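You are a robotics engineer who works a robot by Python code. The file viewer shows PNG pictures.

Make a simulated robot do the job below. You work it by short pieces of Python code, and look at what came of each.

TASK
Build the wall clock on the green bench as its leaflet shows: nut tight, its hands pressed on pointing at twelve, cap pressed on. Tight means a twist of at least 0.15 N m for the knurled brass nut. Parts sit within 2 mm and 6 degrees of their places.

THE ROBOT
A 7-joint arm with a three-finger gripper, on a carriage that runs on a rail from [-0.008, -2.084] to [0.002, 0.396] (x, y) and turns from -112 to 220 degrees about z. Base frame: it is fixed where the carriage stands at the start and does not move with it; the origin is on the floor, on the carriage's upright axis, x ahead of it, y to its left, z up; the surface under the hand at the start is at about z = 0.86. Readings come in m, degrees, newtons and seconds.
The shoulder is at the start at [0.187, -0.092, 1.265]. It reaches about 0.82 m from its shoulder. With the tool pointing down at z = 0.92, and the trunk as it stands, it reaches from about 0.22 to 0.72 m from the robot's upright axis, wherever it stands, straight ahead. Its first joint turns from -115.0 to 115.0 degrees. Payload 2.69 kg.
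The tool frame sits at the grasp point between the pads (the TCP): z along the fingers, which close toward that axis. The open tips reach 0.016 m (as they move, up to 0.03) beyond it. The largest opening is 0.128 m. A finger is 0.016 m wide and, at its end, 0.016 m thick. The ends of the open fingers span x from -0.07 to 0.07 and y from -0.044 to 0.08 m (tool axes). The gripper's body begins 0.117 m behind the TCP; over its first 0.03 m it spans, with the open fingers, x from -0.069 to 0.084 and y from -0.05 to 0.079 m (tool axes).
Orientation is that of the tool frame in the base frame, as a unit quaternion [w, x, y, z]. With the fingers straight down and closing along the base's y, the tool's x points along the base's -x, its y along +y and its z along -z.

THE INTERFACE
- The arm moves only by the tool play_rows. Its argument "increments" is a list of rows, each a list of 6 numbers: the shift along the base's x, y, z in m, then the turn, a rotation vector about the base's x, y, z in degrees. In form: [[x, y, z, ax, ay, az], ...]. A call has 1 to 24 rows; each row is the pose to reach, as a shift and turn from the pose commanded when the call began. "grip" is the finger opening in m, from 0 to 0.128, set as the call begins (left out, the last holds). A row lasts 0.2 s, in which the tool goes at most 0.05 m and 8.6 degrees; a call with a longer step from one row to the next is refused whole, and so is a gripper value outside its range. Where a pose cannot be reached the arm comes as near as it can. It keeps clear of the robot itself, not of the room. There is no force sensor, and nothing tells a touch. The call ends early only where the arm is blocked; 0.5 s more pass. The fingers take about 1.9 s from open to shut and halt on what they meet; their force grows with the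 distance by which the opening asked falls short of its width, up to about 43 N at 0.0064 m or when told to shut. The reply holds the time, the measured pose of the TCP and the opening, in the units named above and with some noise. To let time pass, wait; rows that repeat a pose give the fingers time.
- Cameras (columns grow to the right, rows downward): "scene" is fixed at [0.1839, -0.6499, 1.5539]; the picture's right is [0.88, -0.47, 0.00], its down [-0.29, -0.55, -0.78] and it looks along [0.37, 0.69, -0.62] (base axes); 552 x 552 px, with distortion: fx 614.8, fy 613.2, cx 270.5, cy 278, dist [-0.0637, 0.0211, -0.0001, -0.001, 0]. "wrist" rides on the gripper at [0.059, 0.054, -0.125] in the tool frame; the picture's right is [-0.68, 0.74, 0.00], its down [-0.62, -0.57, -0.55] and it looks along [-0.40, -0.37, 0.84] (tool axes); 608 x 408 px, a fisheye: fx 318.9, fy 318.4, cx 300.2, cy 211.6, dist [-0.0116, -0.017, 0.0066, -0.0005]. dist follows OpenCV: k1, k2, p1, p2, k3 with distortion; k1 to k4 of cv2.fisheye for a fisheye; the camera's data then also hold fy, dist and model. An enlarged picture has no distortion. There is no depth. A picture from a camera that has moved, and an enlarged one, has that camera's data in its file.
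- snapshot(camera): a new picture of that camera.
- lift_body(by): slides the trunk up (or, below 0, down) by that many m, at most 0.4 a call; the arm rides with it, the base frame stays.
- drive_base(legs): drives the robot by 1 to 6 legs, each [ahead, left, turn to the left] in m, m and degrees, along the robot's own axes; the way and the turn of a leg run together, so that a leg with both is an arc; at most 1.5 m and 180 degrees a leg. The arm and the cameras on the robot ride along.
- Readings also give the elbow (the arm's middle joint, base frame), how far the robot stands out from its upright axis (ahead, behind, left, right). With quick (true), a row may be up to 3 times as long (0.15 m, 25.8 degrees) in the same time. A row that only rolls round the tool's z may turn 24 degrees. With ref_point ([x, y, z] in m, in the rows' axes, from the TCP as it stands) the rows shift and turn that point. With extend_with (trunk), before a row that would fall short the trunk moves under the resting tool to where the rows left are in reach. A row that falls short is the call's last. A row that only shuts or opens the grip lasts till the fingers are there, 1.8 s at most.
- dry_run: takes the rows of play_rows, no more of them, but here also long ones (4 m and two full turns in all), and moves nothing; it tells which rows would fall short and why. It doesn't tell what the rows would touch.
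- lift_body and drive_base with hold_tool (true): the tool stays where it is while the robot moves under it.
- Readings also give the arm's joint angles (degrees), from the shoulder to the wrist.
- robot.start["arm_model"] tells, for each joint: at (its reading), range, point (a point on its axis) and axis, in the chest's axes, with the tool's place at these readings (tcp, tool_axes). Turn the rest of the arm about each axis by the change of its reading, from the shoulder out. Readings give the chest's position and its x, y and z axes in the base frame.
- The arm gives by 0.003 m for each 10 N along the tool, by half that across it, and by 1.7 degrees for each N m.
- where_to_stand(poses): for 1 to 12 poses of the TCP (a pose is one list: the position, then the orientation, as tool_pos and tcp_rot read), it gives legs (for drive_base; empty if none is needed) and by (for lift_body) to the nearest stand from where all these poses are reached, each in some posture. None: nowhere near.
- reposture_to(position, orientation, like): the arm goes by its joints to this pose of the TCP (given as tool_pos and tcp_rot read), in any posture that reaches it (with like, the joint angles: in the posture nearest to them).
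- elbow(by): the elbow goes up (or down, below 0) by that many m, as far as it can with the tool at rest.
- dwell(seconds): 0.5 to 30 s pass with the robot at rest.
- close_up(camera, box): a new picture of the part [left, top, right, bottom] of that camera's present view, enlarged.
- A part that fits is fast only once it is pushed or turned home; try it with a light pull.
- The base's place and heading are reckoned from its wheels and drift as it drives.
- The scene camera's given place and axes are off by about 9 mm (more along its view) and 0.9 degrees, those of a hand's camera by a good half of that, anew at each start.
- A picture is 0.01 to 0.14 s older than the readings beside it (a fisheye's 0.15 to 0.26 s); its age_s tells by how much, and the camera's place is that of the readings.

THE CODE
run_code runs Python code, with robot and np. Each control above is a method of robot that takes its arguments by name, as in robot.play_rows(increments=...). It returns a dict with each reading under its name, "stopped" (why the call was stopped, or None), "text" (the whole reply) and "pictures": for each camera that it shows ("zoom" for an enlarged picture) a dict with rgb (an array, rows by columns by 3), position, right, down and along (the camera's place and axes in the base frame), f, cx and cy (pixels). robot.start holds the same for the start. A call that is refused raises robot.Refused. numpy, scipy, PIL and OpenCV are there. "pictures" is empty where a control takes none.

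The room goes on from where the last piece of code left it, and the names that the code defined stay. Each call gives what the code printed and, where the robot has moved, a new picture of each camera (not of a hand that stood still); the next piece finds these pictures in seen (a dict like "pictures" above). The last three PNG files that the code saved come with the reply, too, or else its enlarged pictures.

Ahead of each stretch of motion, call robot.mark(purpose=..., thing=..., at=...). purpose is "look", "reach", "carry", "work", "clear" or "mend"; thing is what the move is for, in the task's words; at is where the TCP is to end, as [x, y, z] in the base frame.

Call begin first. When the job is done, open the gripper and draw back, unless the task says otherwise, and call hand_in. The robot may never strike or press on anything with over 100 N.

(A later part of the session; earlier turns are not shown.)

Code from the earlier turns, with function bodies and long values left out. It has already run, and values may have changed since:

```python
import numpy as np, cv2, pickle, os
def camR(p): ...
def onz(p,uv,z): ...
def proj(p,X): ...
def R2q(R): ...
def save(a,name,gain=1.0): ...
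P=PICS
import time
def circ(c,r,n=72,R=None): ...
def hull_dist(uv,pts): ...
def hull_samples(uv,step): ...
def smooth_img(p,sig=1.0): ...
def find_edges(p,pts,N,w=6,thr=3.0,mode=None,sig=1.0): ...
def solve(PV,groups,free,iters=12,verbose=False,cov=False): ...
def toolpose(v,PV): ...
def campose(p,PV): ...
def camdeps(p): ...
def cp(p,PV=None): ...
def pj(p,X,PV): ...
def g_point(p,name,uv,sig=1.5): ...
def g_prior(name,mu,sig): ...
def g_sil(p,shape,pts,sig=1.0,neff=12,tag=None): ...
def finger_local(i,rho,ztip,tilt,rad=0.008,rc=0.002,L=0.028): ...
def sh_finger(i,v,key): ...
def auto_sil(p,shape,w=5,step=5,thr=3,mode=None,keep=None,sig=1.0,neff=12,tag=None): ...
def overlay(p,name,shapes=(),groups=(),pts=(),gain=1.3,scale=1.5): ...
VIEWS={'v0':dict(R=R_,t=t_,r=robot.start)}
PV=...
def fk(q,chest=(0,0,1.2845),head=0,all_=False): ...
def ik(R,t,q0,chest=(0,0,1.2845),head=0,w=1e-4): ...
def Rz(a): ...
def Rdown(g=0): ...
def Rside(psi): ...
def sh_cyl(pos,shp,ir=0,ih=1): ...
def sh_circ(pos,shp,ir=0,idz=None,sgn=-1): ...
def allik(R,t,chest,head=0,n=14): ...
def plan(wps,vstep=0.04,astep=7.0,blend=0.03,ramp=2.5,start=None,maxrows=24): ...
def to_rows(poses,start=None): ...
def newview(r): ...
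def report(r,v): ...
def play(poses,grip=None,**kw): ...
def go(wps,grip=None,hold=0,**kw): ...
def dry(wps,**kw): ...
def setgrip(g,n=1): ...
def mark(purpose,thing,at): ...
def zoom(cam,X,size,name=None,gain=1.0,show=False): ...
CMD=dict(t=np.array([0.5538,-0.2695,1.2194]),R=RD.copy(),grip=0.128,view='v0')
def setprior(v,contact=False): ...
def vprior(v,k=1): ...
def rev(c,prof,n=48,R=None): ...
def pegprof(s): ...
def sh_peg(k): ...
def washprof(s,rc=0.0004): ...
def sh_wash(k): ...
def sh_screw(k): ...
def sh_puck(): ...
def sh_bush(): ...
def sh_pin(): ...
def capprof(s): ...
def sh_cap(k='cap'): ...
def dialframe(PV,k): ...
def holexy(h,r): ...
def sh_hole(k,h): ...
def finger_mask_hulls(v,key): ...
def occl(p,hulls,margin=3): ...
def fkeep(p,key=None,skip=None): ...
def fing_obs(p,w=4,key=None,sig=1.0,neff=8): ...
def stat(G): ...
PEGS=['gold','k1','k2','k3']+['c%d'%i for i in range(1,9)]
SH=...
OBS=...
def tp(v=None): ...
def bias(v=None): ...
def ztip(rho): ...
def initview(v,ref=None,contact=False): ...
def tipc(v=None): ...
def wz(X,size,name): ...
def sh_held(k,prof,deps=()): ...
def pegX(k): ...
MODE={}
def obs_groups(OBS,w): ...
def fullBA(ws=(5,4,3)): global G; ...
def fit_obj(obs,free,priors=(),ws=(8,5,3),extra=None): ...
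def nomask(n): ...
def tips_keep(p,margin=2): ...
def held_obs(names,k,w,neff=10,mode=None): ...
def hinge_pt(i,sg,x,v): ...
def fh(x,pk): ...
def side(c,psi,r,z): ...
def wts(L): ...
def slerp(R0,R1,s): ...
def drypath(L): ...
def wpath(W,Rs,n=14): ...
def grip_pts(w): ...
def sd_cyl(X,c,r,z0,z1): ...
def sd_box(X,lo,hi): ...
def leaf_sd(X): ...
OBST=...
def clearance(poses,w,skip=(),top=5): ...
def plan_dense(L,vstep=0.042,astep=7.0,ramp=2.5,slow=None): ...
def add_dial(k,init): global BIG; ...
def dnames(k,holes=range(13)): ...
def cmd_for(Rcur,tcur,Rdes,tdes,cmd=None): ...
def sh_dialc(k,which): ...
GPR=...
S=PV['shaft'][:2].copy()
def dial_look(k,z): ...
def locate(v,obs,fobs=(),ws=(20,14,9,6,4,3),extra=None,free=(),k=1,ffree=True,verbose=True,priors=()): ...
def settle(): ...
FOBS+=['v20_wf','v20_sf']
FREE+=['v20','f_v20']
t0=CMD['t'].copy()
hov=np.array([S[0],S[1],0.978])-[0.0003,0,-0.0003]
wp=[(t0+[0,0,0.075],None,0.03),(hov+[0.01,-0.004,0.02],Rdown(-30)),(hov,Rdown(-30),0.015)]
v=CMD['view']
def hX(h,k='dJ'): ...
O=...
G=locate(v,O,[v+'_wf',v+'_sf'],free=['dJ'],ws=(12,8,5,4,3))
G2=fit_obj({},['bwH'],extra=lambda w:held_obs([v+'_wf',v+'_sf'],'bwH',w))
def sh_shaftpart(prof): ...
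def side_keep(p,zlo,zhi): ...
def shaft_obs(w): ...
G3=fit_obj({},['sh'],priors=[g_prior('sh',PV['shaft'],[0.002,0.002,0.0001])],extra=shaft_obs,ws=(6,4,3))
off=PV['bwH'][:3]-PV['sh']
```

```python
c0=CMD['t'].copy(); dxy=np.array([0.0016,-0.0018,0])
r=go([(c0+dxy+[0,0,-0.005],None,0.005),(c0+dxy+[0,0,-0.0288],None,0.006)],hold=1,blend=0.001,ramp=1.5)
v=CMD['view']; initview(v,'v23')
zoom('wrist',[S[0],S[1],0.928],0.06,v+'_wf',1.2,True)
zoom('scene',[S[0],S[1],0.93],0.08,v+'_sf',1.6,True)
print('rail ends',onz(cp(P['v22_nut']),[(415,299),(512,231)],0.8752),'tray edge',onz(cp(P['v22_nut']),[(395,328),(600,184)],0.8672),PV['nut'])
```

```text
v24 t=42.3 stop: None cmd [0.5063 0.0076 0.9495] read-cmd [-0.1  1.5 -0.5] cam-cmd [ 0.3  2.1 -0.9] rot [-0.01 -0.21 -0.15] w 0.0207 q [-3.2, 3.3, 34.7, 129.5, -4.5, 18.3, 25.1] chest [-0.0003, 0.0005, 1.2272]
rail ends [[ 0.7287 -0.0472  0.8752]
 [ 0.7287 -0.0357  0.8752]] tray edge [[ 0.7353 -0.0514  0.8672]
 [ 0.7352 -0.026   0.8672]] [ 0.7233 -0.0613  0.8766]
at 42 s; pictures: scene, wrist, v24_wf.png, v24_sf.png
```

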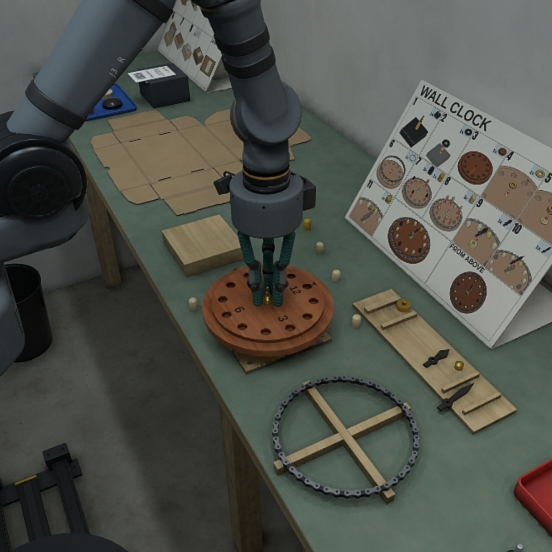

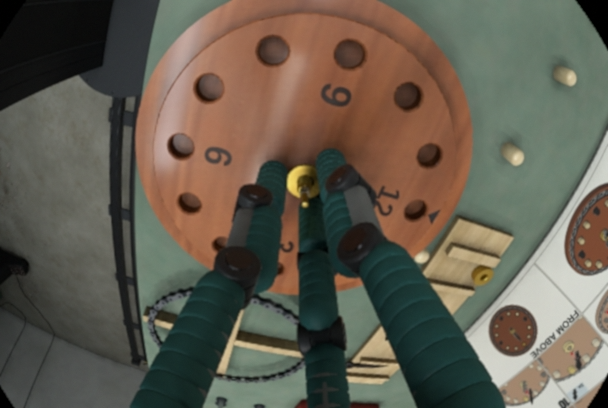

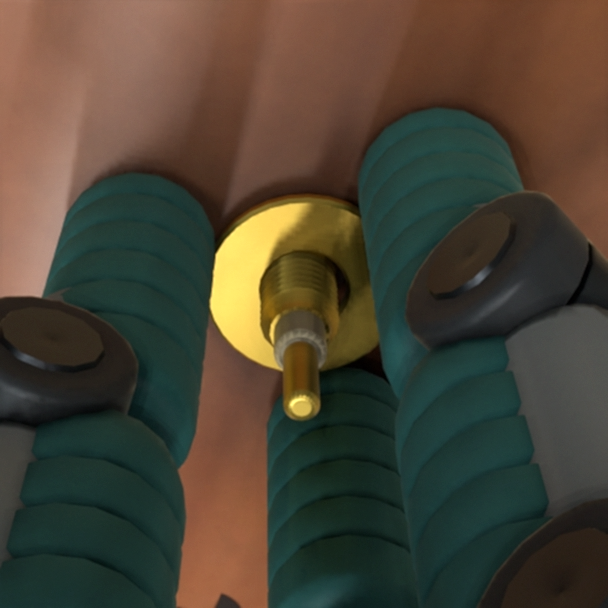

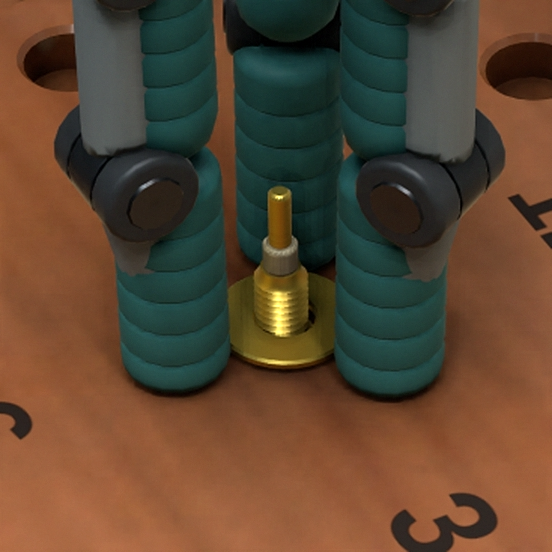

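```python
mark('clear','brass washer',CMD['t']+[0,0,0.04])
r=setgrip(0.040)
c0=CMD['t'].copy(); tg=np.array([0.7277,-0.0620,0.915])-[0.0005,0.0003,-0.0006]
wp=[(c0+[0,0,0.05],None,0.03),((c0+tg)/2+[0,0,0.062],Rdown(30)),(tg+[-0.006,0.002,0.04],Rdown(90)),(tg,Rdown(90),0.02)]
ps=plan(wp,blend=[0.02,0.08,0.03],astep=8.2); print(len(ps),clearance(ps,0.04),drypath(ps[:24]))
mark('reach','nut',[0.7277,-0.062,0.899])
r=play(ps+[ps[-1]]*2)
v=CMD['view']; initview(v,'v20')
zoom('wrist',[0.722,-0.062,0.877],0.085,v+'_wf',1.3,True); zoom('scene',[0.722,-0.062,0.885],0.10,v+'_sf',1.6,True)
zoom('scene',[S[0],S[1],0.93],0.05,v+'_sh',1.6,True)
```

```text
v25 t=43.1 stop: None cmd [0.5063 0.0076 0.9495] read-cmd [-0.2  0.7  1.1] cam-cmd [-1.6  0.7  0.9] rot [-0.1  -0.15 -0.02] w 0.0392 q [-3.2, 3.3, 34.5, 129.4, -4.6, 18.6, 25.2] chest [-0.0004, 0.0005, 1.2273]
21 [('dial', 6.4, 0), ('shaft', 15.0, 0), ('puck', 19.4, 0), ('table', 26.0, 20), ('leaf', 47.8, 20)] every row is in reach
v26 t=47.8 stop: None cmd [ 0.7272 -0.0623  0.9156] read-cmd [ 0.3 -1.1 -0.4] cam-cmd [ 0.3 -1.   2.1] rot [-0.   -0.11 -0.15] w 0.0392 q [10.3, -6.5, 75.8, 39.5, -21.7, 76.2, -114.9] chest [-0.0002, 0.0005, 1.2272]
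at 48 s; pictures: scene, wrist, v26_wf.png, v26_sf.png, v26_sh.png
```

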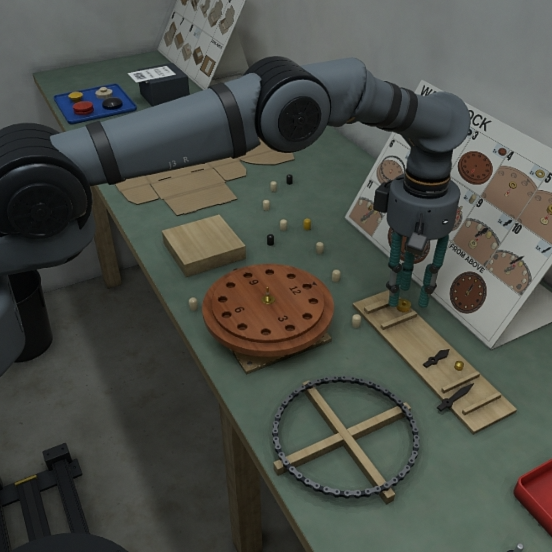

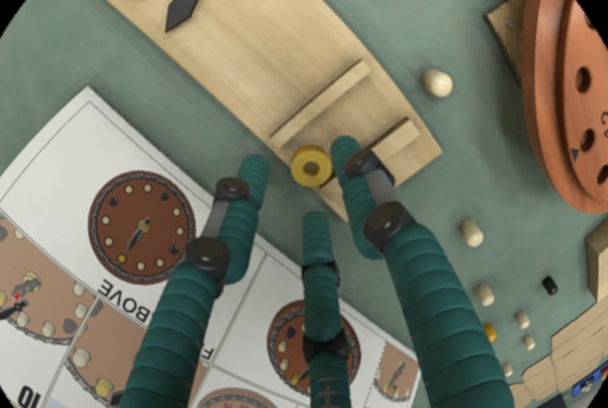

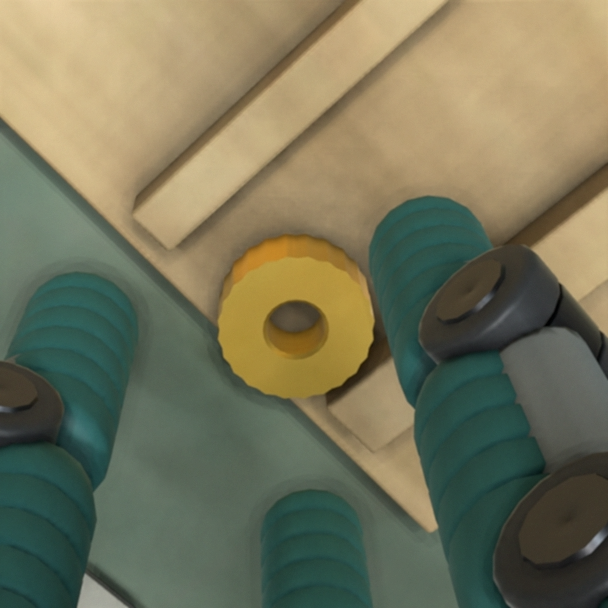

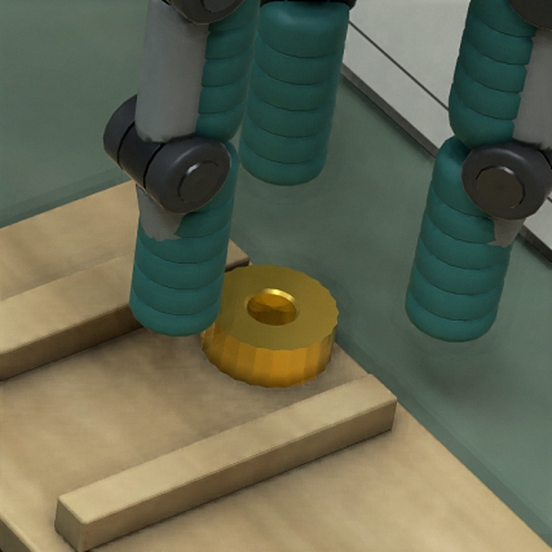

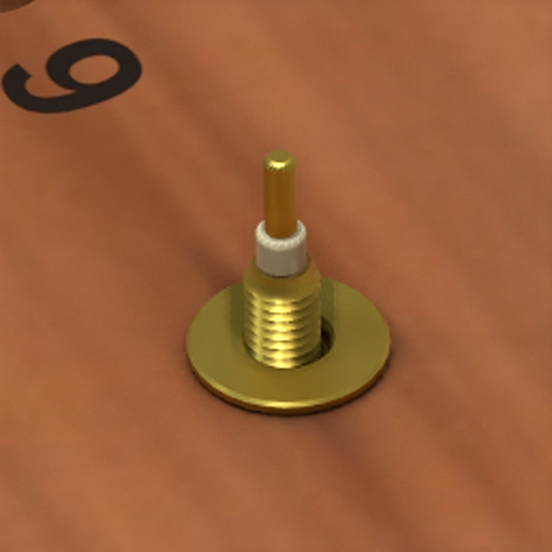

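```python
for k in ('c6','c5','c4','k2'): wz(pegX(k),0.06,k)
wz([0.568,-0.054,0.8675],0.06,'sB')
O={v+'_wf':['nut'],v+'_c6':['c6'],v+'_c5':['c5'],v+'_c4':['c4'],v+'_k2':['k2'],v+'_sB':['screwB']}
G=locate(v,O,[v+'_wf',v+'_sf'],ws=(14,9,6,4,3))
print('rail corners',onz(cp(P[v+'_wf']),[(132,216),(171,250),(328,410),(373,452)],0.8752))
def addBA(v,O,fo):
    OBS.update(O); FOBS.extend(fo); FREE.extend([v,'f_'+v]); f=PV['f_'+v]; GPR.append(g_prior('f_'+v,[f[0],min(f[1],0.03),0.02],[0.0005,0.0005,0.02]))
addBA(v,O,[v+'_wf',v+'_sf'])
overlay(P[v+'_wf'],'o1',[SH['nut']],G)
```

```text
v26 bias [ 0.07  0.09 -0.03] [-0.2   0.15  0.02] sd [0.06 0.04 0.09] f [0.028  0.0299 0.0206] tip [ 0.7272 -0.0623  0.8856]
  mad nut:102/0.7 c6:112/0.5 c5:137/0.6 c4:133/0.6 k2:118/1.0 screwB:28/0.9 0:25/0.3 1:52/0.3 2:35/0.2 0:47/0.2 1:30/0.2 2:51/0.2
rail corners [[ 0.7289 -0.0902  0.8752]
 [ 0.7284 -0.0827  0.8752]
 [ 0.7291 -0.0468  0.8752]
 [ 0.7289 -0.036   0.8752]]
at 48 s; pictures: o1.png
```

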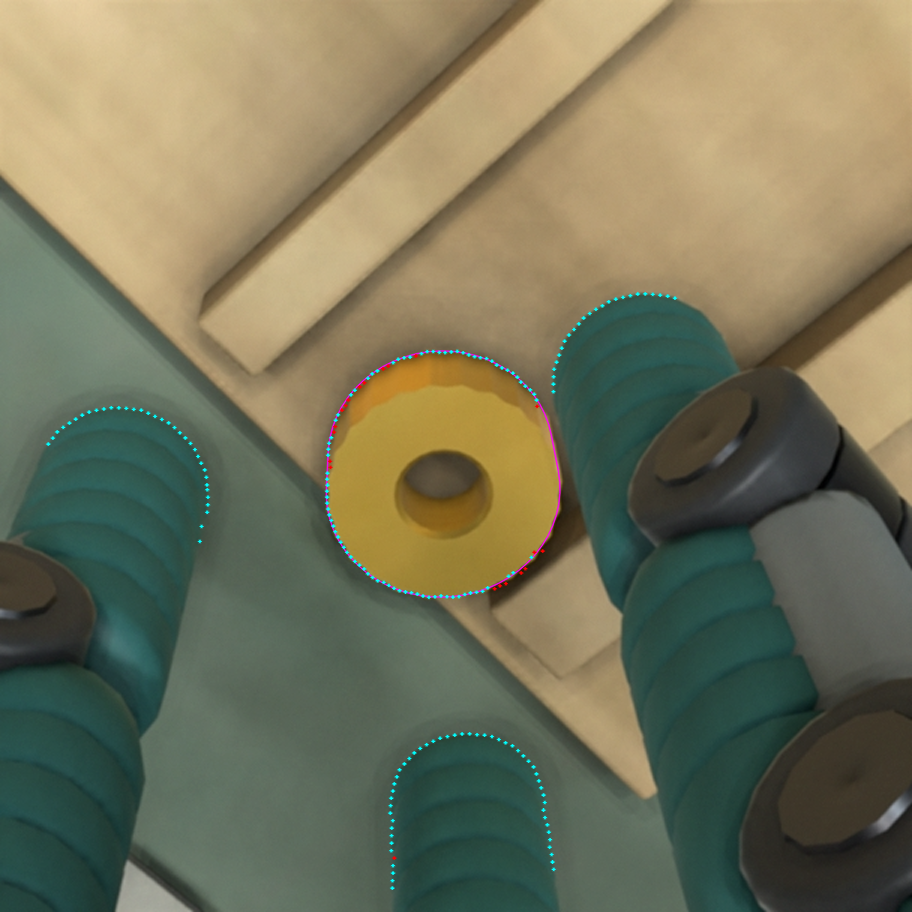

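```python
d=np.array([0.7281,-0.062,0.8687])-tipc(); print(d)
r=go([(CMD['t']+d,None)],vstep=0.008,ramp=1)
r=setgrip(0.016,2)
v=CMD['view']; initview(v,'v26')
zoom('wrist',[0.727,-0.062,0.874],0.06,v+'_wf',1.3,True); zoom('scene',[0.727,-0.062,0.88],0.08,v+'_sf',1.6,True)
```

```text
[ 0.0009  0.0003 -0.0169]
v27 t=49.1 stop: None cmd [ 0.7281 -0.062   0.8987] read-cmd [-0.8 -0.9 -0.5] cam-cmd [ 1.7 -0.8  1.4] rot [-0.03 -0.02 -0.09] w 0.0392 q [9.6, -5.7, 79.3, 36.1, -21.7, 76.1, -115.0] chest [-0.0002, 0.0005, 1.2272]
v28 t=50.4 stop: None cmd [ 0.7281 -0.062   0.8987] read-cmd [-0.8 -1.1 -0.4] cam-cmd [ 1.8 -1.   1.5] rot [-0.03 -0.04 -0.09] w 0.0231 q [9.7, -5.8, 79.2, 36.2, -21.7, 76.1, -115.0] chest [-0.0002, 0.0005, 1.2272]
at 50 s; pictures: scene, wrist, v28_wf.png, v28_sf.png
```

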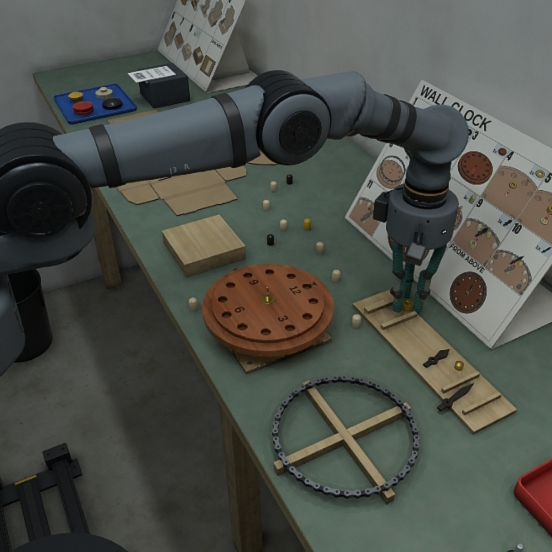

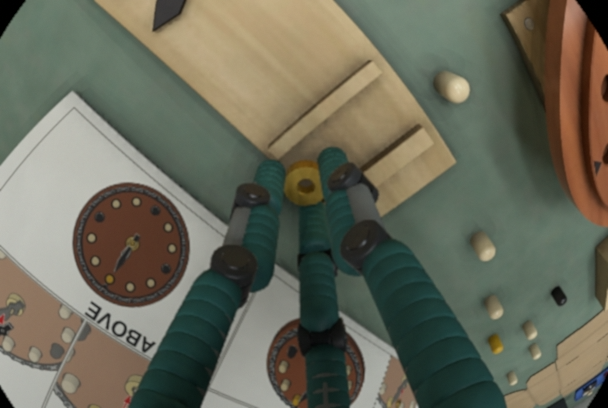

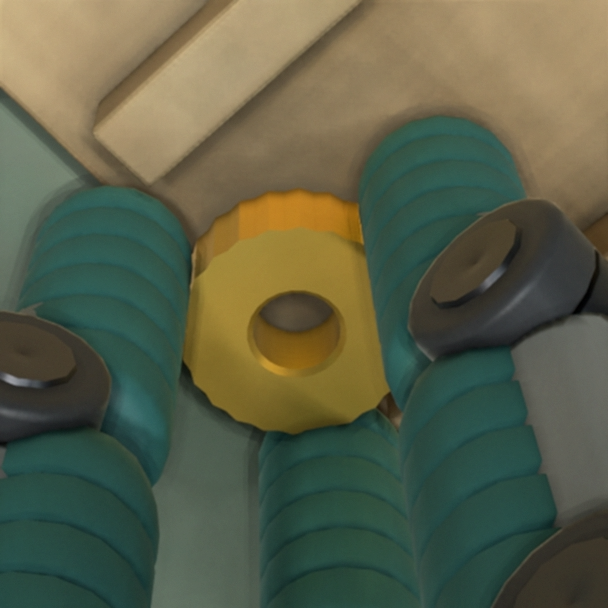

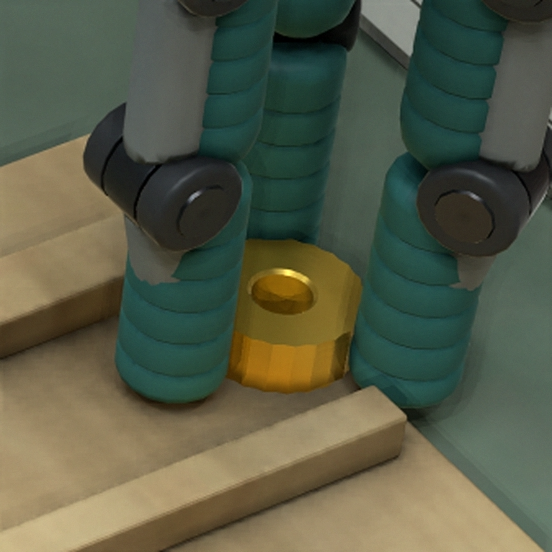

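```python
S=PV['sh'][:2].copy()
mark('carry','nut',[S[0],S[1],0.96])
t0=CMD['t'].copy(); hov=np.array([S[0],S[1],0.9805])
wp=[(t0+[0,0,0.08],None,0.03),(hov+[0.01,-0.004,0.02],Rdown(150)),(hov,Rdown(150),0.015)]
print(dry(wp,blend=[0.06,0.015]))
r=go(wp,hold=2,blend=[0.06,0.015],astep=8); print(r['text'])
v=CMD['view']; initview(v)
zoom('wrist',[S[0],S[1],0.945],0.065,v+'_wf',1.2,True)
zoom('scene',[S[0],S[1],0.945],0.09,v+'_sf',1.6,True)
```

```text
(15, 'every row is in reach')
v29 t=53.7 stop: None cmd [0.5054 0.0091 0.9805] read-cmd [ 1.2 -0.  -1.2] cam-cmd [2.9 0.2 0.6] rot [ 0.26  0.29 -0.1 ] w 0.0231 q [25.1, -38.7, 31.4, 122.6, -7.3, 30.2, -144.3] chest [-0.0002, 0.0005, 1.2272]
time_s: 53.7
tool_pos: [0.5066, 0.0091, 0.9793]
tcp_rot: [-0.001, 0.966, -0.259, -0.002]
width: 0.0231
joint angles: [25.1, -38.7, 31.4, 122.6, -7.3, 30.2, -144.3]
elbow: [0.376, -0.0238, 1.4542]
joints allow a turn about the tool's z of: [340.0, -30.0]
trunk travel left (down, up): [-0.842, 0.148]
robot x, y, heading: [-0.0025, 0.0018, -0.0]
stands out: [0.575, 0.219, 0.606, 2.295]
chest position: [-0.0002, 0.0005, 1.2272]
chest axes: [[1.0, 0.0, 0.0], [0.0, 1.0, 0.0], [0.0, 0.0, 1.0]]
at 54 s; pictures: scene, wrist, v29_wf.png, v29_sf.png
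```

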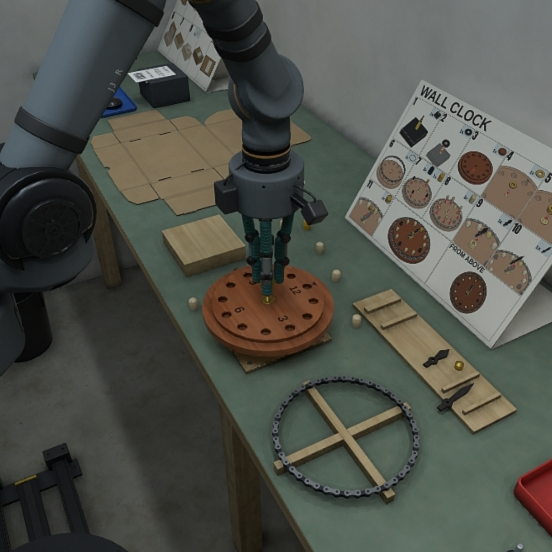

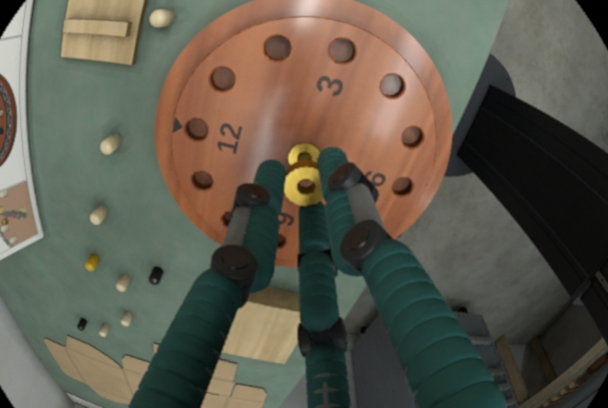

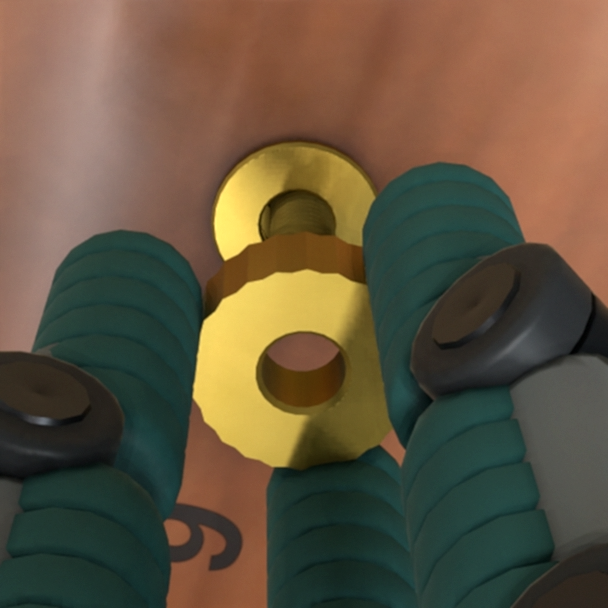

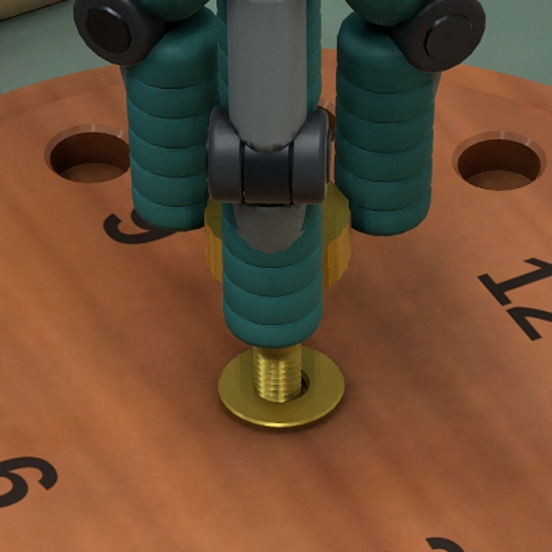

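```python
zoom('scene',[S[0],S[1],0.91],0.24,v+'_sd'); wz([S[0],S[1]-0.01,0.919],0.2,'d')
PK=('c6','c5','c4','gold','k2','c3','c2','c1','k1')
for k in PK: wz(pegX(k),0.07,k)
O={v+'_sd':dnames('dJ',[1,2,3,4,5,6,7,12]),v+'_d':['dJout']+dnames('dJ',[11,12,1,2,3,4,5,6])[:-3]}
for k in PK: O[v+'_'+k]=[k]
G=locate(v,{k:O[k] for k in (v+'_d',v+'_c5',v+'_c6')},[v+'_sf'],ws=(14,9,6))
G=locate(v,O,[v+'_wf',v+'_sf'],ws=(12,8,5,4,3))
addBA(v,O,[v+'_wf',v+'_sf'])
addBA('v23',{'v23_sd':dnames('dJ',[1,2,3,4,5,6,7,12]),'v23_d':['dJout']+dnames('dJ',[5,6,7,8,9,10,11,12])[:-3],'v23_c5':['c5'],'v23_c4':['c4'],'v23_nut':['nut']},['v23_wf','v23_sf'])
FREE.append('dJ')
for n in ('v5_sf','v8_sf','v11_sf'): FOBS.remove(n)
OBS.pop('v11_sd'); OBS.pop('v11_wf'); OBS.pop('v11_c7'); FOBS.remove('v11_wf')
for k in ('v11','f_v11','d11'): FREE.remove(k)
OBS['v12_d']=['d12in','d12all']
t0=time.time(); sd=fullBA((6,4,3)); print(time.time()-t0)
for k in ['scene','mount','shaft','dJ','dialS','ztab','pegS','nutS','fshape']+PEGS: print(k,PV[k],(sd[k]*1000).round(2))
print({g['tag']:round(float(np.median(abs(g['f'](PV)))),2) for g in G if np.median(abs(g['f'](PV)))>0.7})
for u_ in ('v0','v20','v23','v26','v29'): print(u_,bias(u_)[0]*1000,bias(u_)[1],PV['f_'+u_])
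save(P[v+'_d'],'o1')
```

```text
v29 bias [ 0.89  0.45 -0.53] [ 0.1   0.36 -0.06] sd [0.05 0.07 0.09] f [0.0191 0.0295 0.0182] tip [0.5062 0.0096 0.9504]
  mad dJout:143/0.7 dJh11:23/0.9 dJh12:27/0.9 dJh1:31/2.6 dJh2:34/2.6 dJh3:34/3.9 dJh4:31/4.3 dJh5:27/1.3 dJh6:23/0.6 c5:106/0.6 c6:113/1.1 0:50/0.5 1:29/0.7 2:34/0.2
v29 bias [ 0.81  0.21 -0.72] [ 0.2   0.3  -0.03] sd [0.04 0.04 0.07] f [0.019  0.0292 0.0196] tip [0.5061 0.0094 0.9506]
  mad dJh1:22/0.3 dJh2:23/0.3 dJh3:24/0.3 dJh4:24/0.3 dJh5:24/0.2 dJh6:23/0.2 dJh7:22/0.4 dJh12:21/0.3 dJin:95/0.3 dJout:148/0.2 dJall:150/0.2 dJout:144/0.7 dJh11:23/0.8 dJh12:27/0.9 dJh1:26/0.6 dJh2:33/1.5 dJh3:18/0.7 dJh4:21/0.6 dJh5:27/0.7 dJh6:23/0.7 c6:113/1.3 c5:106/0.4 c4:116/0.4 gold:113/0.8 k2:115/1.0 c3:116/0.4 c2:108/0.6 c1:102/0.5 k1:101/0.8 0:36/0.4 1:26/0.3 2:48/0.3 0:50/0.3 1:28/0.4 2:34/0.2
6 852.7299412700311
4 734.956458184581
3 649.048129341785
33.260218381881714
scene [-0.0069  0.0142  0.0058 -0.0054  0.0104 -0.0011] [0.35 0.39 0.74 0.74 0.84 0.83]
mount [ 0.0024 -0.0107  0.0034  0.0051 -0.0017 -0.0012] [0.66 0.63 0.33 0.13 0.13 0.32]
shaft [0.5049 0.0091 0.9461] [0.28 0.29 0.34]
dJ [ 0.5058  0.0092  0.9191  0.0024 -0.0004  0.0008] [0.28 0.28 0.34 0.89 0.74 0.71]
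dialS [0.0712 0.0073 0.0042 0.0881 0.1033 0.007  0.019 ] [0.09 0.02 0.1  0.12 0.13 0.06 0.07]
ztab [0.8598] [0.35]
pegS [0.007  0.0202 0.004  1.022 ] [ 0.01  0.15  0.18 82.72]
nutS [0.0118 0.0096 0.0049] [    0.04     0.11 31622.78]
fshape [0.008  0.0028] [0.02 0.25]
gold [0.7057 0.2271] [0.39 0.47]
k1 [0.7606 0.3987] [0.52 0.72]
k2 [0.6171 0.2146] [0.34 0.45]
k3 [0.5146 0.1488] [0.33 0.38]
c1 [0.7154 0.3885] [0.48 0.69]
c2 [0.6668 0.3291] [0.42 0.6 ]
c3 [0.6631 0.2472] [0.37 0.49]
c4 [0.6863 0.1477] [0.34 0.38]
c5 [0.6687 0.0618] [0.3  0.31]
c6 [ 0.6349 -0.0532] [0.27 0.26]
c7 [0.4164 0.1109] [0.35 0.37]
c8 [0.5151 0.0954] [0.3  0.34]
{('v2_jig', 'screwB'): 0.89, ('v2_jig', 'screwC'): 0.78, ('v12_k3', 'k3'): 0.97, ('v26_k2', 'k2'): 0.84, ('v29_d', 'dJh12'): 0.88, ('v29_d', 'dJh2'): 0.84, ('v29_d', 'dJh4'): 2.43, ('v29_d', 'dJh5'): 0.75, ('v29_k2', 'k2'): 0.92, ('v29_k1', 'k1'): 0.88, ('v23_d', 'dJh6'): 0.86, ('v23_d', 'dJh7'): 1.44, ('v23_d', 'dJh8'): 1.15, ('fing', 'v12', 1): 1.0}
v0 [ 0.3342 -0.4191  0.2859] [-0.0174 -0.0597  0.0217] [0.0722 0.0159 0.0227]
v20 [ 0.6057  0.4079 -0.7621] [-0.0256  0.0394 -0.2479] [0.0248 0.0299 0.024 ]
v23 [-1.0054  1.0103  0.061 ] [0.0421 0.0065 0.1061] [0.0178 0.029  0.0257]
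v26 [-0.0045 -0.197   0.131 ] [-0.1914  0.1205  0.0312] [0.0279 0.03   0.0221]
v29 [ 0.6193 -0.277  -0.5234] [ 0.1975  0.2124 -0.0261] [0.019  0.0292 0.0234]
at 54 s; pictures: o1.png
```

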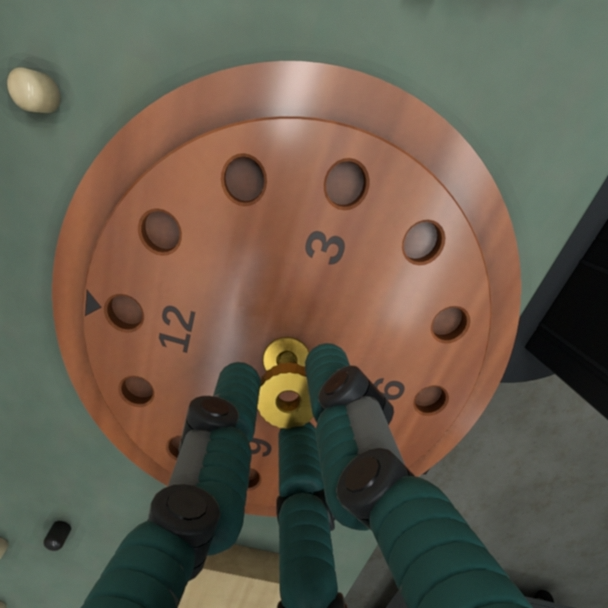

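```python
v='v23'; PV['bwH'][:3]=tipc('v23')+[0,0,0.0023]
def shaft_obs2(w):
    G=shaft_obs(w); p=P['v26_sh']
    G+=[auto_sil(p,SH['pin2'],w=w,step=3,mode=(0.4,-0.6,0.6),keep=side_keep(p,0.938,0.945),sig=1,tag=('s2','pin')),auto_sil(p,SH['slv2'],w=w,step=3,keep=side_keep(p,0.932,0.935),sig=1,tag=('s2','slv'))]
    return G
G3=fit_obj({},['sh'],priors=[g_prior('sh',PV['shaft'],[0.002,0.002,0.0001])],extra=shaft_obs2,ws=(5,3))
v='v29'; S=PV['sh'][:2].copy()
PV['nutH']=np.r_[tipc()+[0,0,0.0078],0,0]; SH['nutH']=sh_held('nutH',lambda PV:washprof(PV['nutS']),['nutS']); MODE['nutH']=(0.5,-0.9,0.5)
SH['nutHh']=sh_held('nutH',lambda PV:[(0.005,0)])
def nut_obs(w):
    return held_obs([v+'_wf'],'nutH',w,mode=(-0.3,-0.4,0.8))+[auto_sil(P[v+'_sf'],SH['nutH'],w=w,step=3,mode=(0.5,-0.9,0.5),keep=lambda pts,N:(abs(N[:,0])>0.8),sig=1,tag=('s','nut'))]
G2=fit_obj({},['nutH'],extra=nut_obs,priors=[g_prior('nutH',PV['nutH'].copy(),[0.0003,0.0003,0.001,0.02,0.02])],ws=(6,4,3))
print('tip',tipc(),'off',(PV['nutH'][:3]-PV['sh'])*1000)
overlay(P[v+'_wf'],'o1',[SH['nutH'],SH['nutHh'],SH['bush2']],G2,gain=1); overlay(P[v+'_sf'],'o2',[SH['nutH'],SH['bush2']],G2,gain=1.6)
```

```text
{('s', 'bush'): (23, 0.2), ('s', 'slv'): (9, 0.19), ('w', 'pin'): (43, 0.33), ('s2', 'pin'): (6, 0.63), ('s2', 'slv'): (12, 0.29)}
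sh [0.5053 0.0087 0.9461] [0.02 0.04 0.08]
{('v29_wf', 'nutH'): (45, 0.79)}
nutH [0.5058 0.0089 0.9588 0.0041 0.0042] [ 0.11  0.2   0.4  17.94 17.33]
tip [0.506  0.0089 0.9508] off [ 0.4794  0.2521 12.7378]
at 54 s; pictures: o1.png, o2.png
```

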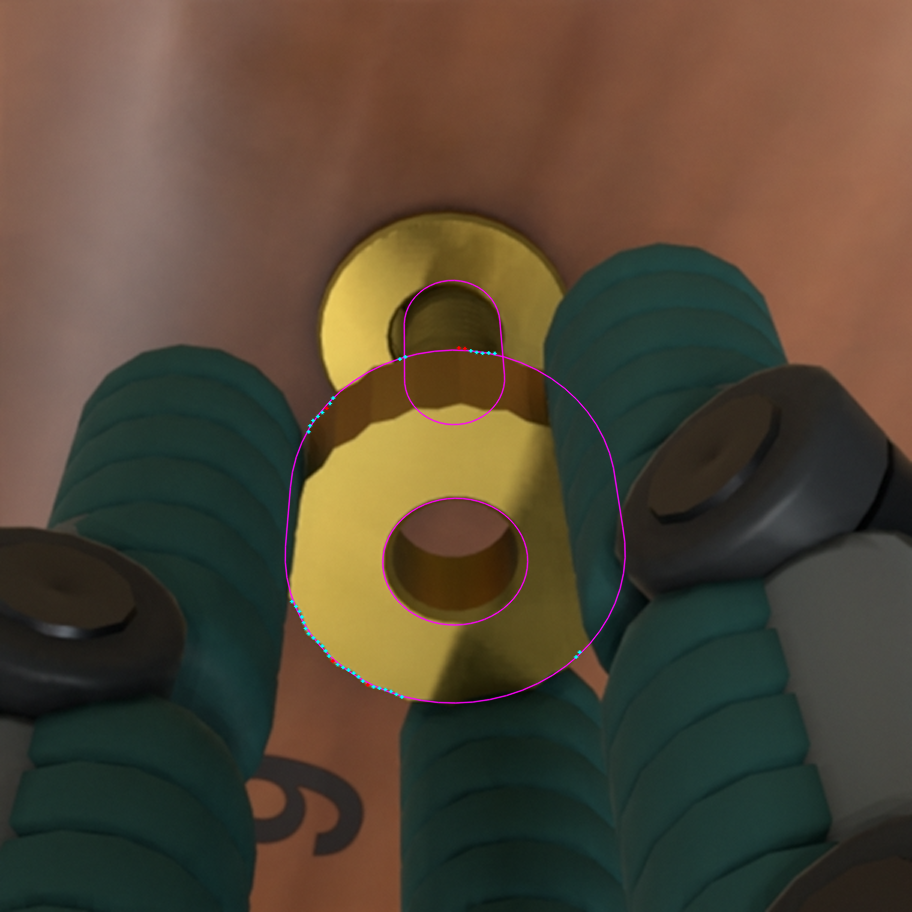

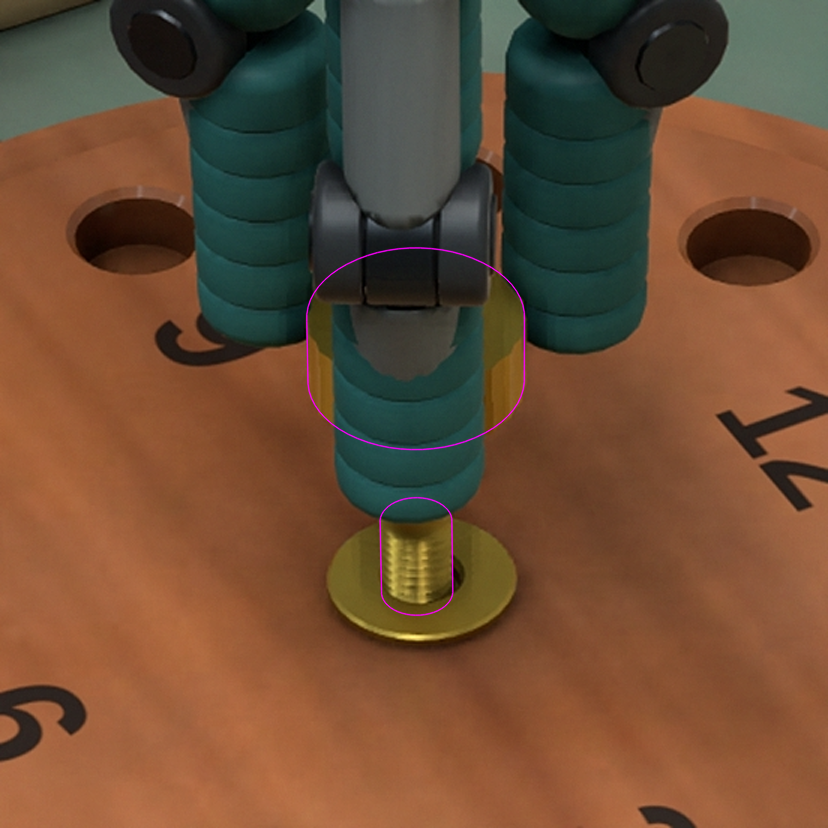

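```python
def visible(X,margin=25):
    base=cp(VIEWS[CMD['view']]['w']); u=proj(base,np.array(X,float)); c=(np.array(X)-base['position'])@camR(base)
    if not(margin<u[0]<608-margin and margin<u[1]<408-margin) or c[2]<0.35*np.linalg.norm(c): return False
    return bool(fkeep(VIEWS[CMD['view']]['w'])(u[None],None)[0])
ONTABLE=list(PEGS)
def peg_free(k):
    base=cp(VIEWS[CMD['view']]['w']); o=base['position']; X=np.r_[PV[k][:2],0.865]
    Q=o+(X-o)*np.linspace(0,1,200)[:,None]
    return min(OBST['dial'](Q).min(),OBST['riser'](Q).min(),OBST['puck'](Q).min())>0.008
HOLES=list(range(1,13))
def meas(ref=None,dial=True,k=2,contact=False,npeg=3,zc=None,verbose=True):
    v=CMD['view']; initview(v,ref,contact); tc=tipc(v)
    zoom('scene',tc+[0,0,0.003],0.10,v+'_sf'); wz(tc+[0,0,0.002],0.07,'wf')
    O={}; fr=[]
    if dial:
        zoom('scene',[S[0],S[1],0.91],0.24,v+'_sd'); wz([S[0],S[1],0.919],0.21,'d'); PV['dJ_'+v]=PV['dJ'].copy()
        kp=fkeep(P[v+'_sd']); hs_=[h for h in HOLES if kp(pj(P[v+'_sd'],circ(hX(h),0.008,8),PV),None).all()]
        O[v+'_sd']=dnames('dJ',hs_); O[v+'_d']=['dJout']; fr=['dJ']
    L=sorted([k_ for k_ in ONTABLE if visible(pegX(k_)) and peg_free(k_)],key=lambda k_:np.linalg.norm(pegX(k_)-tc))[:npeg]
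    for k_ in L: wz(pegX(k_),0.08,k_); O[v+'_'+k_]=[k_]
    pri=[g_prior('dJ',PV['dJ'].copy(),[0.001,0.001,0.0002,0.1,0.002,0.002])] if dial else []
    G=locate(v,O,[v+'_wf',v+'_sf'],free=fr,k=k,priors=pri,verbose=False)
    b=bias(v); PV['dJ_'+v]=PV['dJ'].copy()
    if verbose: print(v,'tip',tipc(v),'bias',(b[0]*1000).round(2),b[1].round(2),'dial',PV['dJ'][:3],np.degrees(PV['dJ'][3:]).round(2),L,'mad',round(float(np.median(np.concatenate([abs(g['f'](PV)) for g in G]))),2))
    return v
c0=CMD['t'].copy(); dxy=np.array([-0.00055,-0.00025,0])
r=go([(c0+dxy+[0,0,-0.004],None,0.005),(c0+dxy+[0,0,-0.0212],None,0.004)],hold=2,blend=0.001,ramp=1.5)
v=meas('v29'); save(P[v+'_wf'],'o1',1.2); save(P[v+'_sf'],'o2',1.6)
```

```text
v30 t=55.6 stop: None cmd [0.5049 0.0089 0.9593] read-cmd [0.4 0.7 1.9] cam-cmd [2.4 1.6 1.8] rot [ 0.21  0.29 -0.14] w 0.0231 q [25.2, -39.2, 34.8, 123.1, -6.1, 25.6, -142.6] chest [-0.0001, 0.0004, 1.2272]
v30 tip [0.5051 0.0099 0.9307] bias [0.26 0.92 0.56] [ 0.2   0.19 -0.12] dial [0.5056 0.0096 0.9191] [ 0.11 -0.03 -0.  ] ['c5', 'c4', 'k2'] mad 0.23
at 56 s; pictures: scene, wrist, o1.png, o2.png
```

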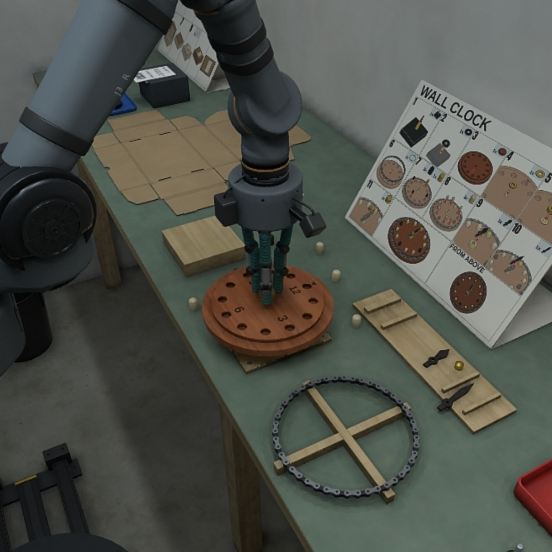

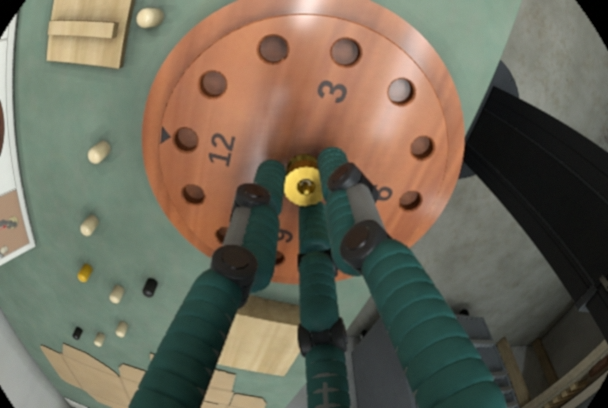

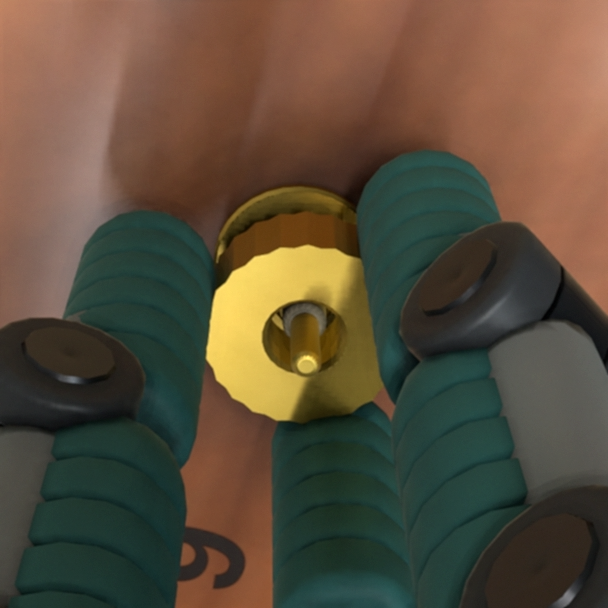

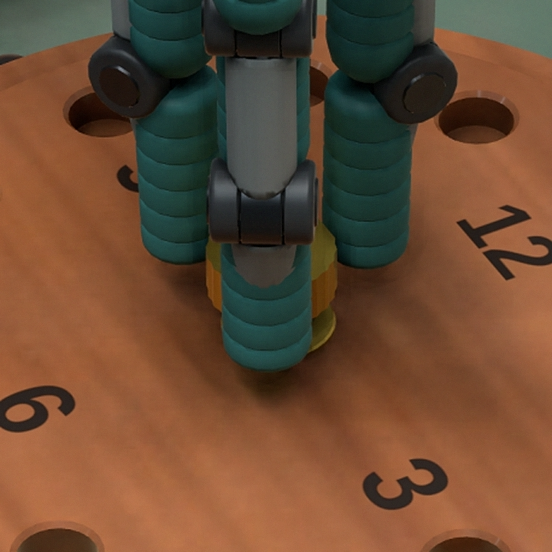

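```python
def fit_pin(v,verbose=True):
    pw=P[v+'_wf']; PV['sh_'+v]=PV['sh'].copy()
    def ex(w):
        return [auto_sil(pw,SH['pin2'],w=w,step=2,keep=lambda pts,N:(pts[:,1]>pj(pw,PV['sh']-[0,0,0.005],PV)[1]),sig=0.8,tag=('w','pin'))]
    z=PV['sh'].copy()
    for w in (8,5,3):
        G=[g for g in ex(w) if g]
        for g in G: g['c']=max(1.5,w/2)
        solve(PV,G+[g_prior('sh',[z[0],z[1],0.9461],[0.002,0.002,0.00002])],['sh'],5)
    if verbose: print('shaft',PV['sh'],'tool-shaft',((tipc(v)-PV['sh'])[:2]*1000).round(2),len(G[0]['pts']),np.median(abs(G[0]['f'](PV))))
    return G
G3=fit_pin(v)
PV['nutH']=np.r_[tipc()+[0,0,0.008],0,0]
G2=fit_obj({},['nutH'],extra=nut_obs,priors=[g_prior('nutH',PV['nutH'].copy(),[0.0002,0.0002,0.001,0.02,0.02])],ws=(6,4,3))
overlay(P[v+'_wf'],'o1',[SH['nutH'],SH['nutHh'],SH['pin2']],G2+G3,gain=1)
```

```text
shaft [0.5053 0.0087 0.9461] tool-shaft [-0.24  1.16] 40 0.3123718570004286
{('v30_wf', 'nutH'): (47, 0.74)}
nutH [0.505  0.0099 0.9388 0.0032 0.0031] [ 0.1   0.17  0.36 18.22 17.66]
at 56 s; pictures: o1.png
```

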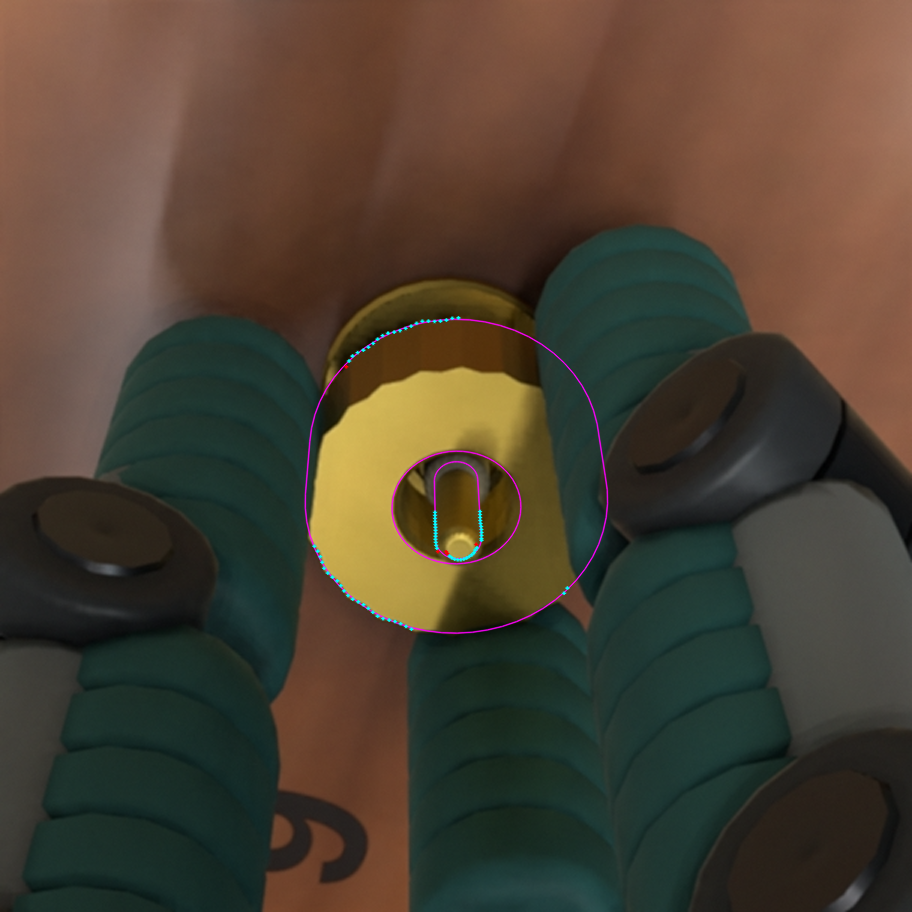

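```python
def turn(dg,dz=0,dxy=(0,0),step=20,hold=2,grip=None):
    n=int(np.ceil(abs(dg)/step)); t0,R0=CMD['t'].copy(),CMD['R'].copy()
    ps=[(t0+np.array([dxy[0],dxy[1],0])*min(1,(i+1)/2)+[0,0,dz*(i+1)/n],Rz(dg*(i+1)/n)@R0) for i in range(n)]
    return play(ps+[ps[-1]]*hold,grip)
mark('work','nut',CMD['t'])
try:
    r=turn(-120,dz=-0.0005,dxy=(0.0001,-0.0005))
except robot.Refused as e:
    print('refused',e)
v=meas(None,contact=False); G3=fit_pin(v); save(P[v+'_wf'],'o1',1.2); save(P[v+'_sf'],'o2',1.6)
```

```text
v31 t=57.5 stop: None cmd [0.505  0.0084 0.9588] read-cmd [-1.  -0.2 -1.9] cam-cmd [ 0.4 -0.5 -0.4] rot [ 0.13 -0.17  0.18] w 0.0231 q [12.5, -20.7, 33.2, 128.2, -5.4, 21.4, -27.3] chest [-0.0001, 0.0004, 1.2272]
v31 tip [0.5049 0.0086 0.929 ] bias [-0.17  0.23 -0.54] [-0.03 -0.09  0.23] dial [0.5056 0.0096 0.919 ] [ 0.08 -0.02  0.01] ['c4', 'k2', 'c3'] mad 0.28
shaft [0.505  0.009  0.9461] tool-shaft [-0.11 -0.47] 26 0.33088372732891
at 58 s; pictures: scene, wrist, o1.png, o2.png
```

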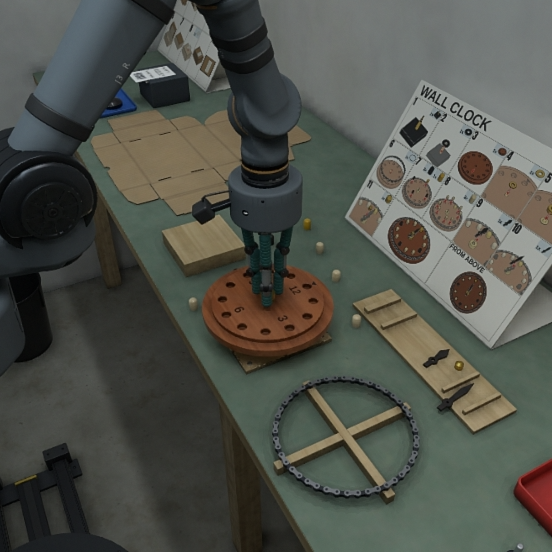

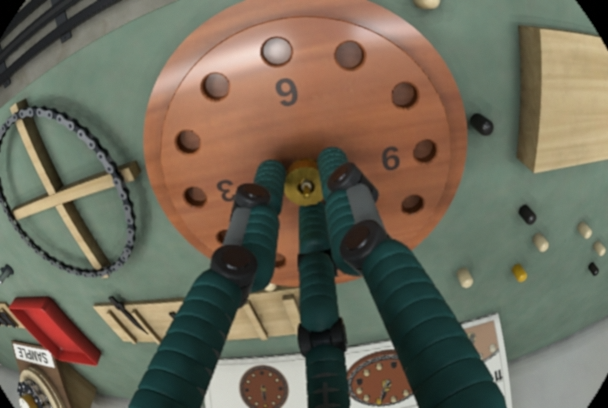

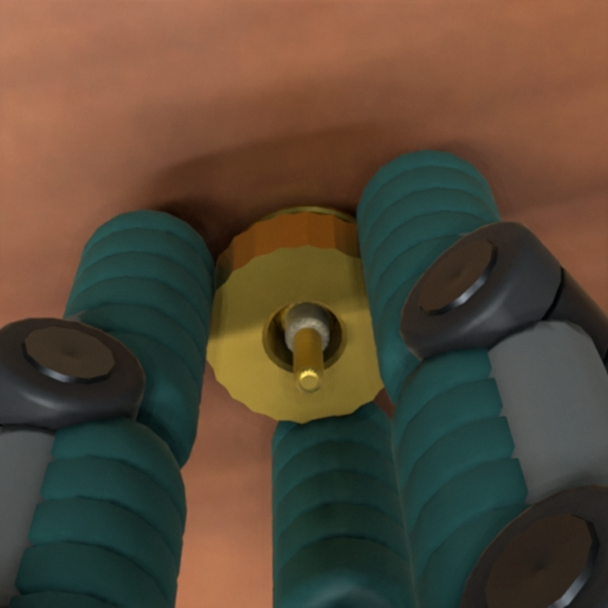

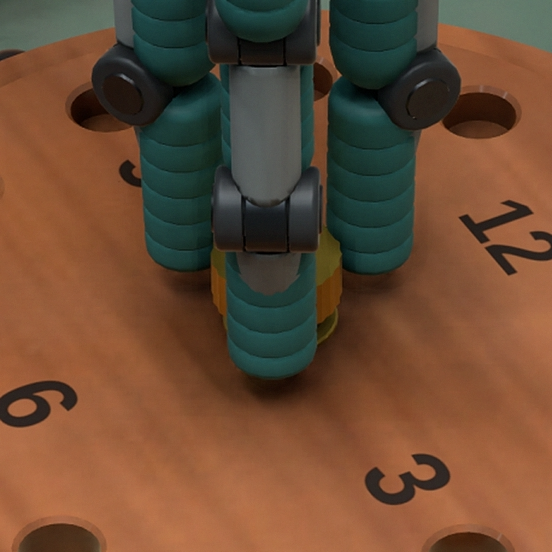

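```python
r=turn(-180,dz=-0.003,dxy=(0.0001,0.0002)); print(r['text'].split('\n')[6])
v=meas(None); G3=fit_pin(v); save(P[v+'_wf'],'o1',1.2); save(P[v+'_sf'],'o2',1.6)
```

```text
v32 t=59.8 stop: None cmd [0.5051 0.0086 0.9558] read-cmd [ 0.5 -0.1  1. ] cam-cmd [ 1.8  2.2 -0.4] rot [-0.09  0.05  0.04] w 0.0231 q [-14.5, 20.6, 33.8, 128.2, -5.0, 20.8, 138.3] chest [-0.0002, 0.0004, 1.2272]
joints allow a turn about the tool's z of: [40.0, -330.0]
v32 tip [0.5047 0.009  0.9264] bias [-0.28  0.36 -0.09] [0.17 0.18 1.01] dial [0.5053 0.0093 0.9191] [-0.73  0.01  0.03] ['k2'] mad 0.17
shaft [0.5051 0.0088 0.9461] tool-shaft [-0.36  0.22] 33 0.6967384808861965
at 60 s; pictures: scene, wrist, o1.png, o2.png
```

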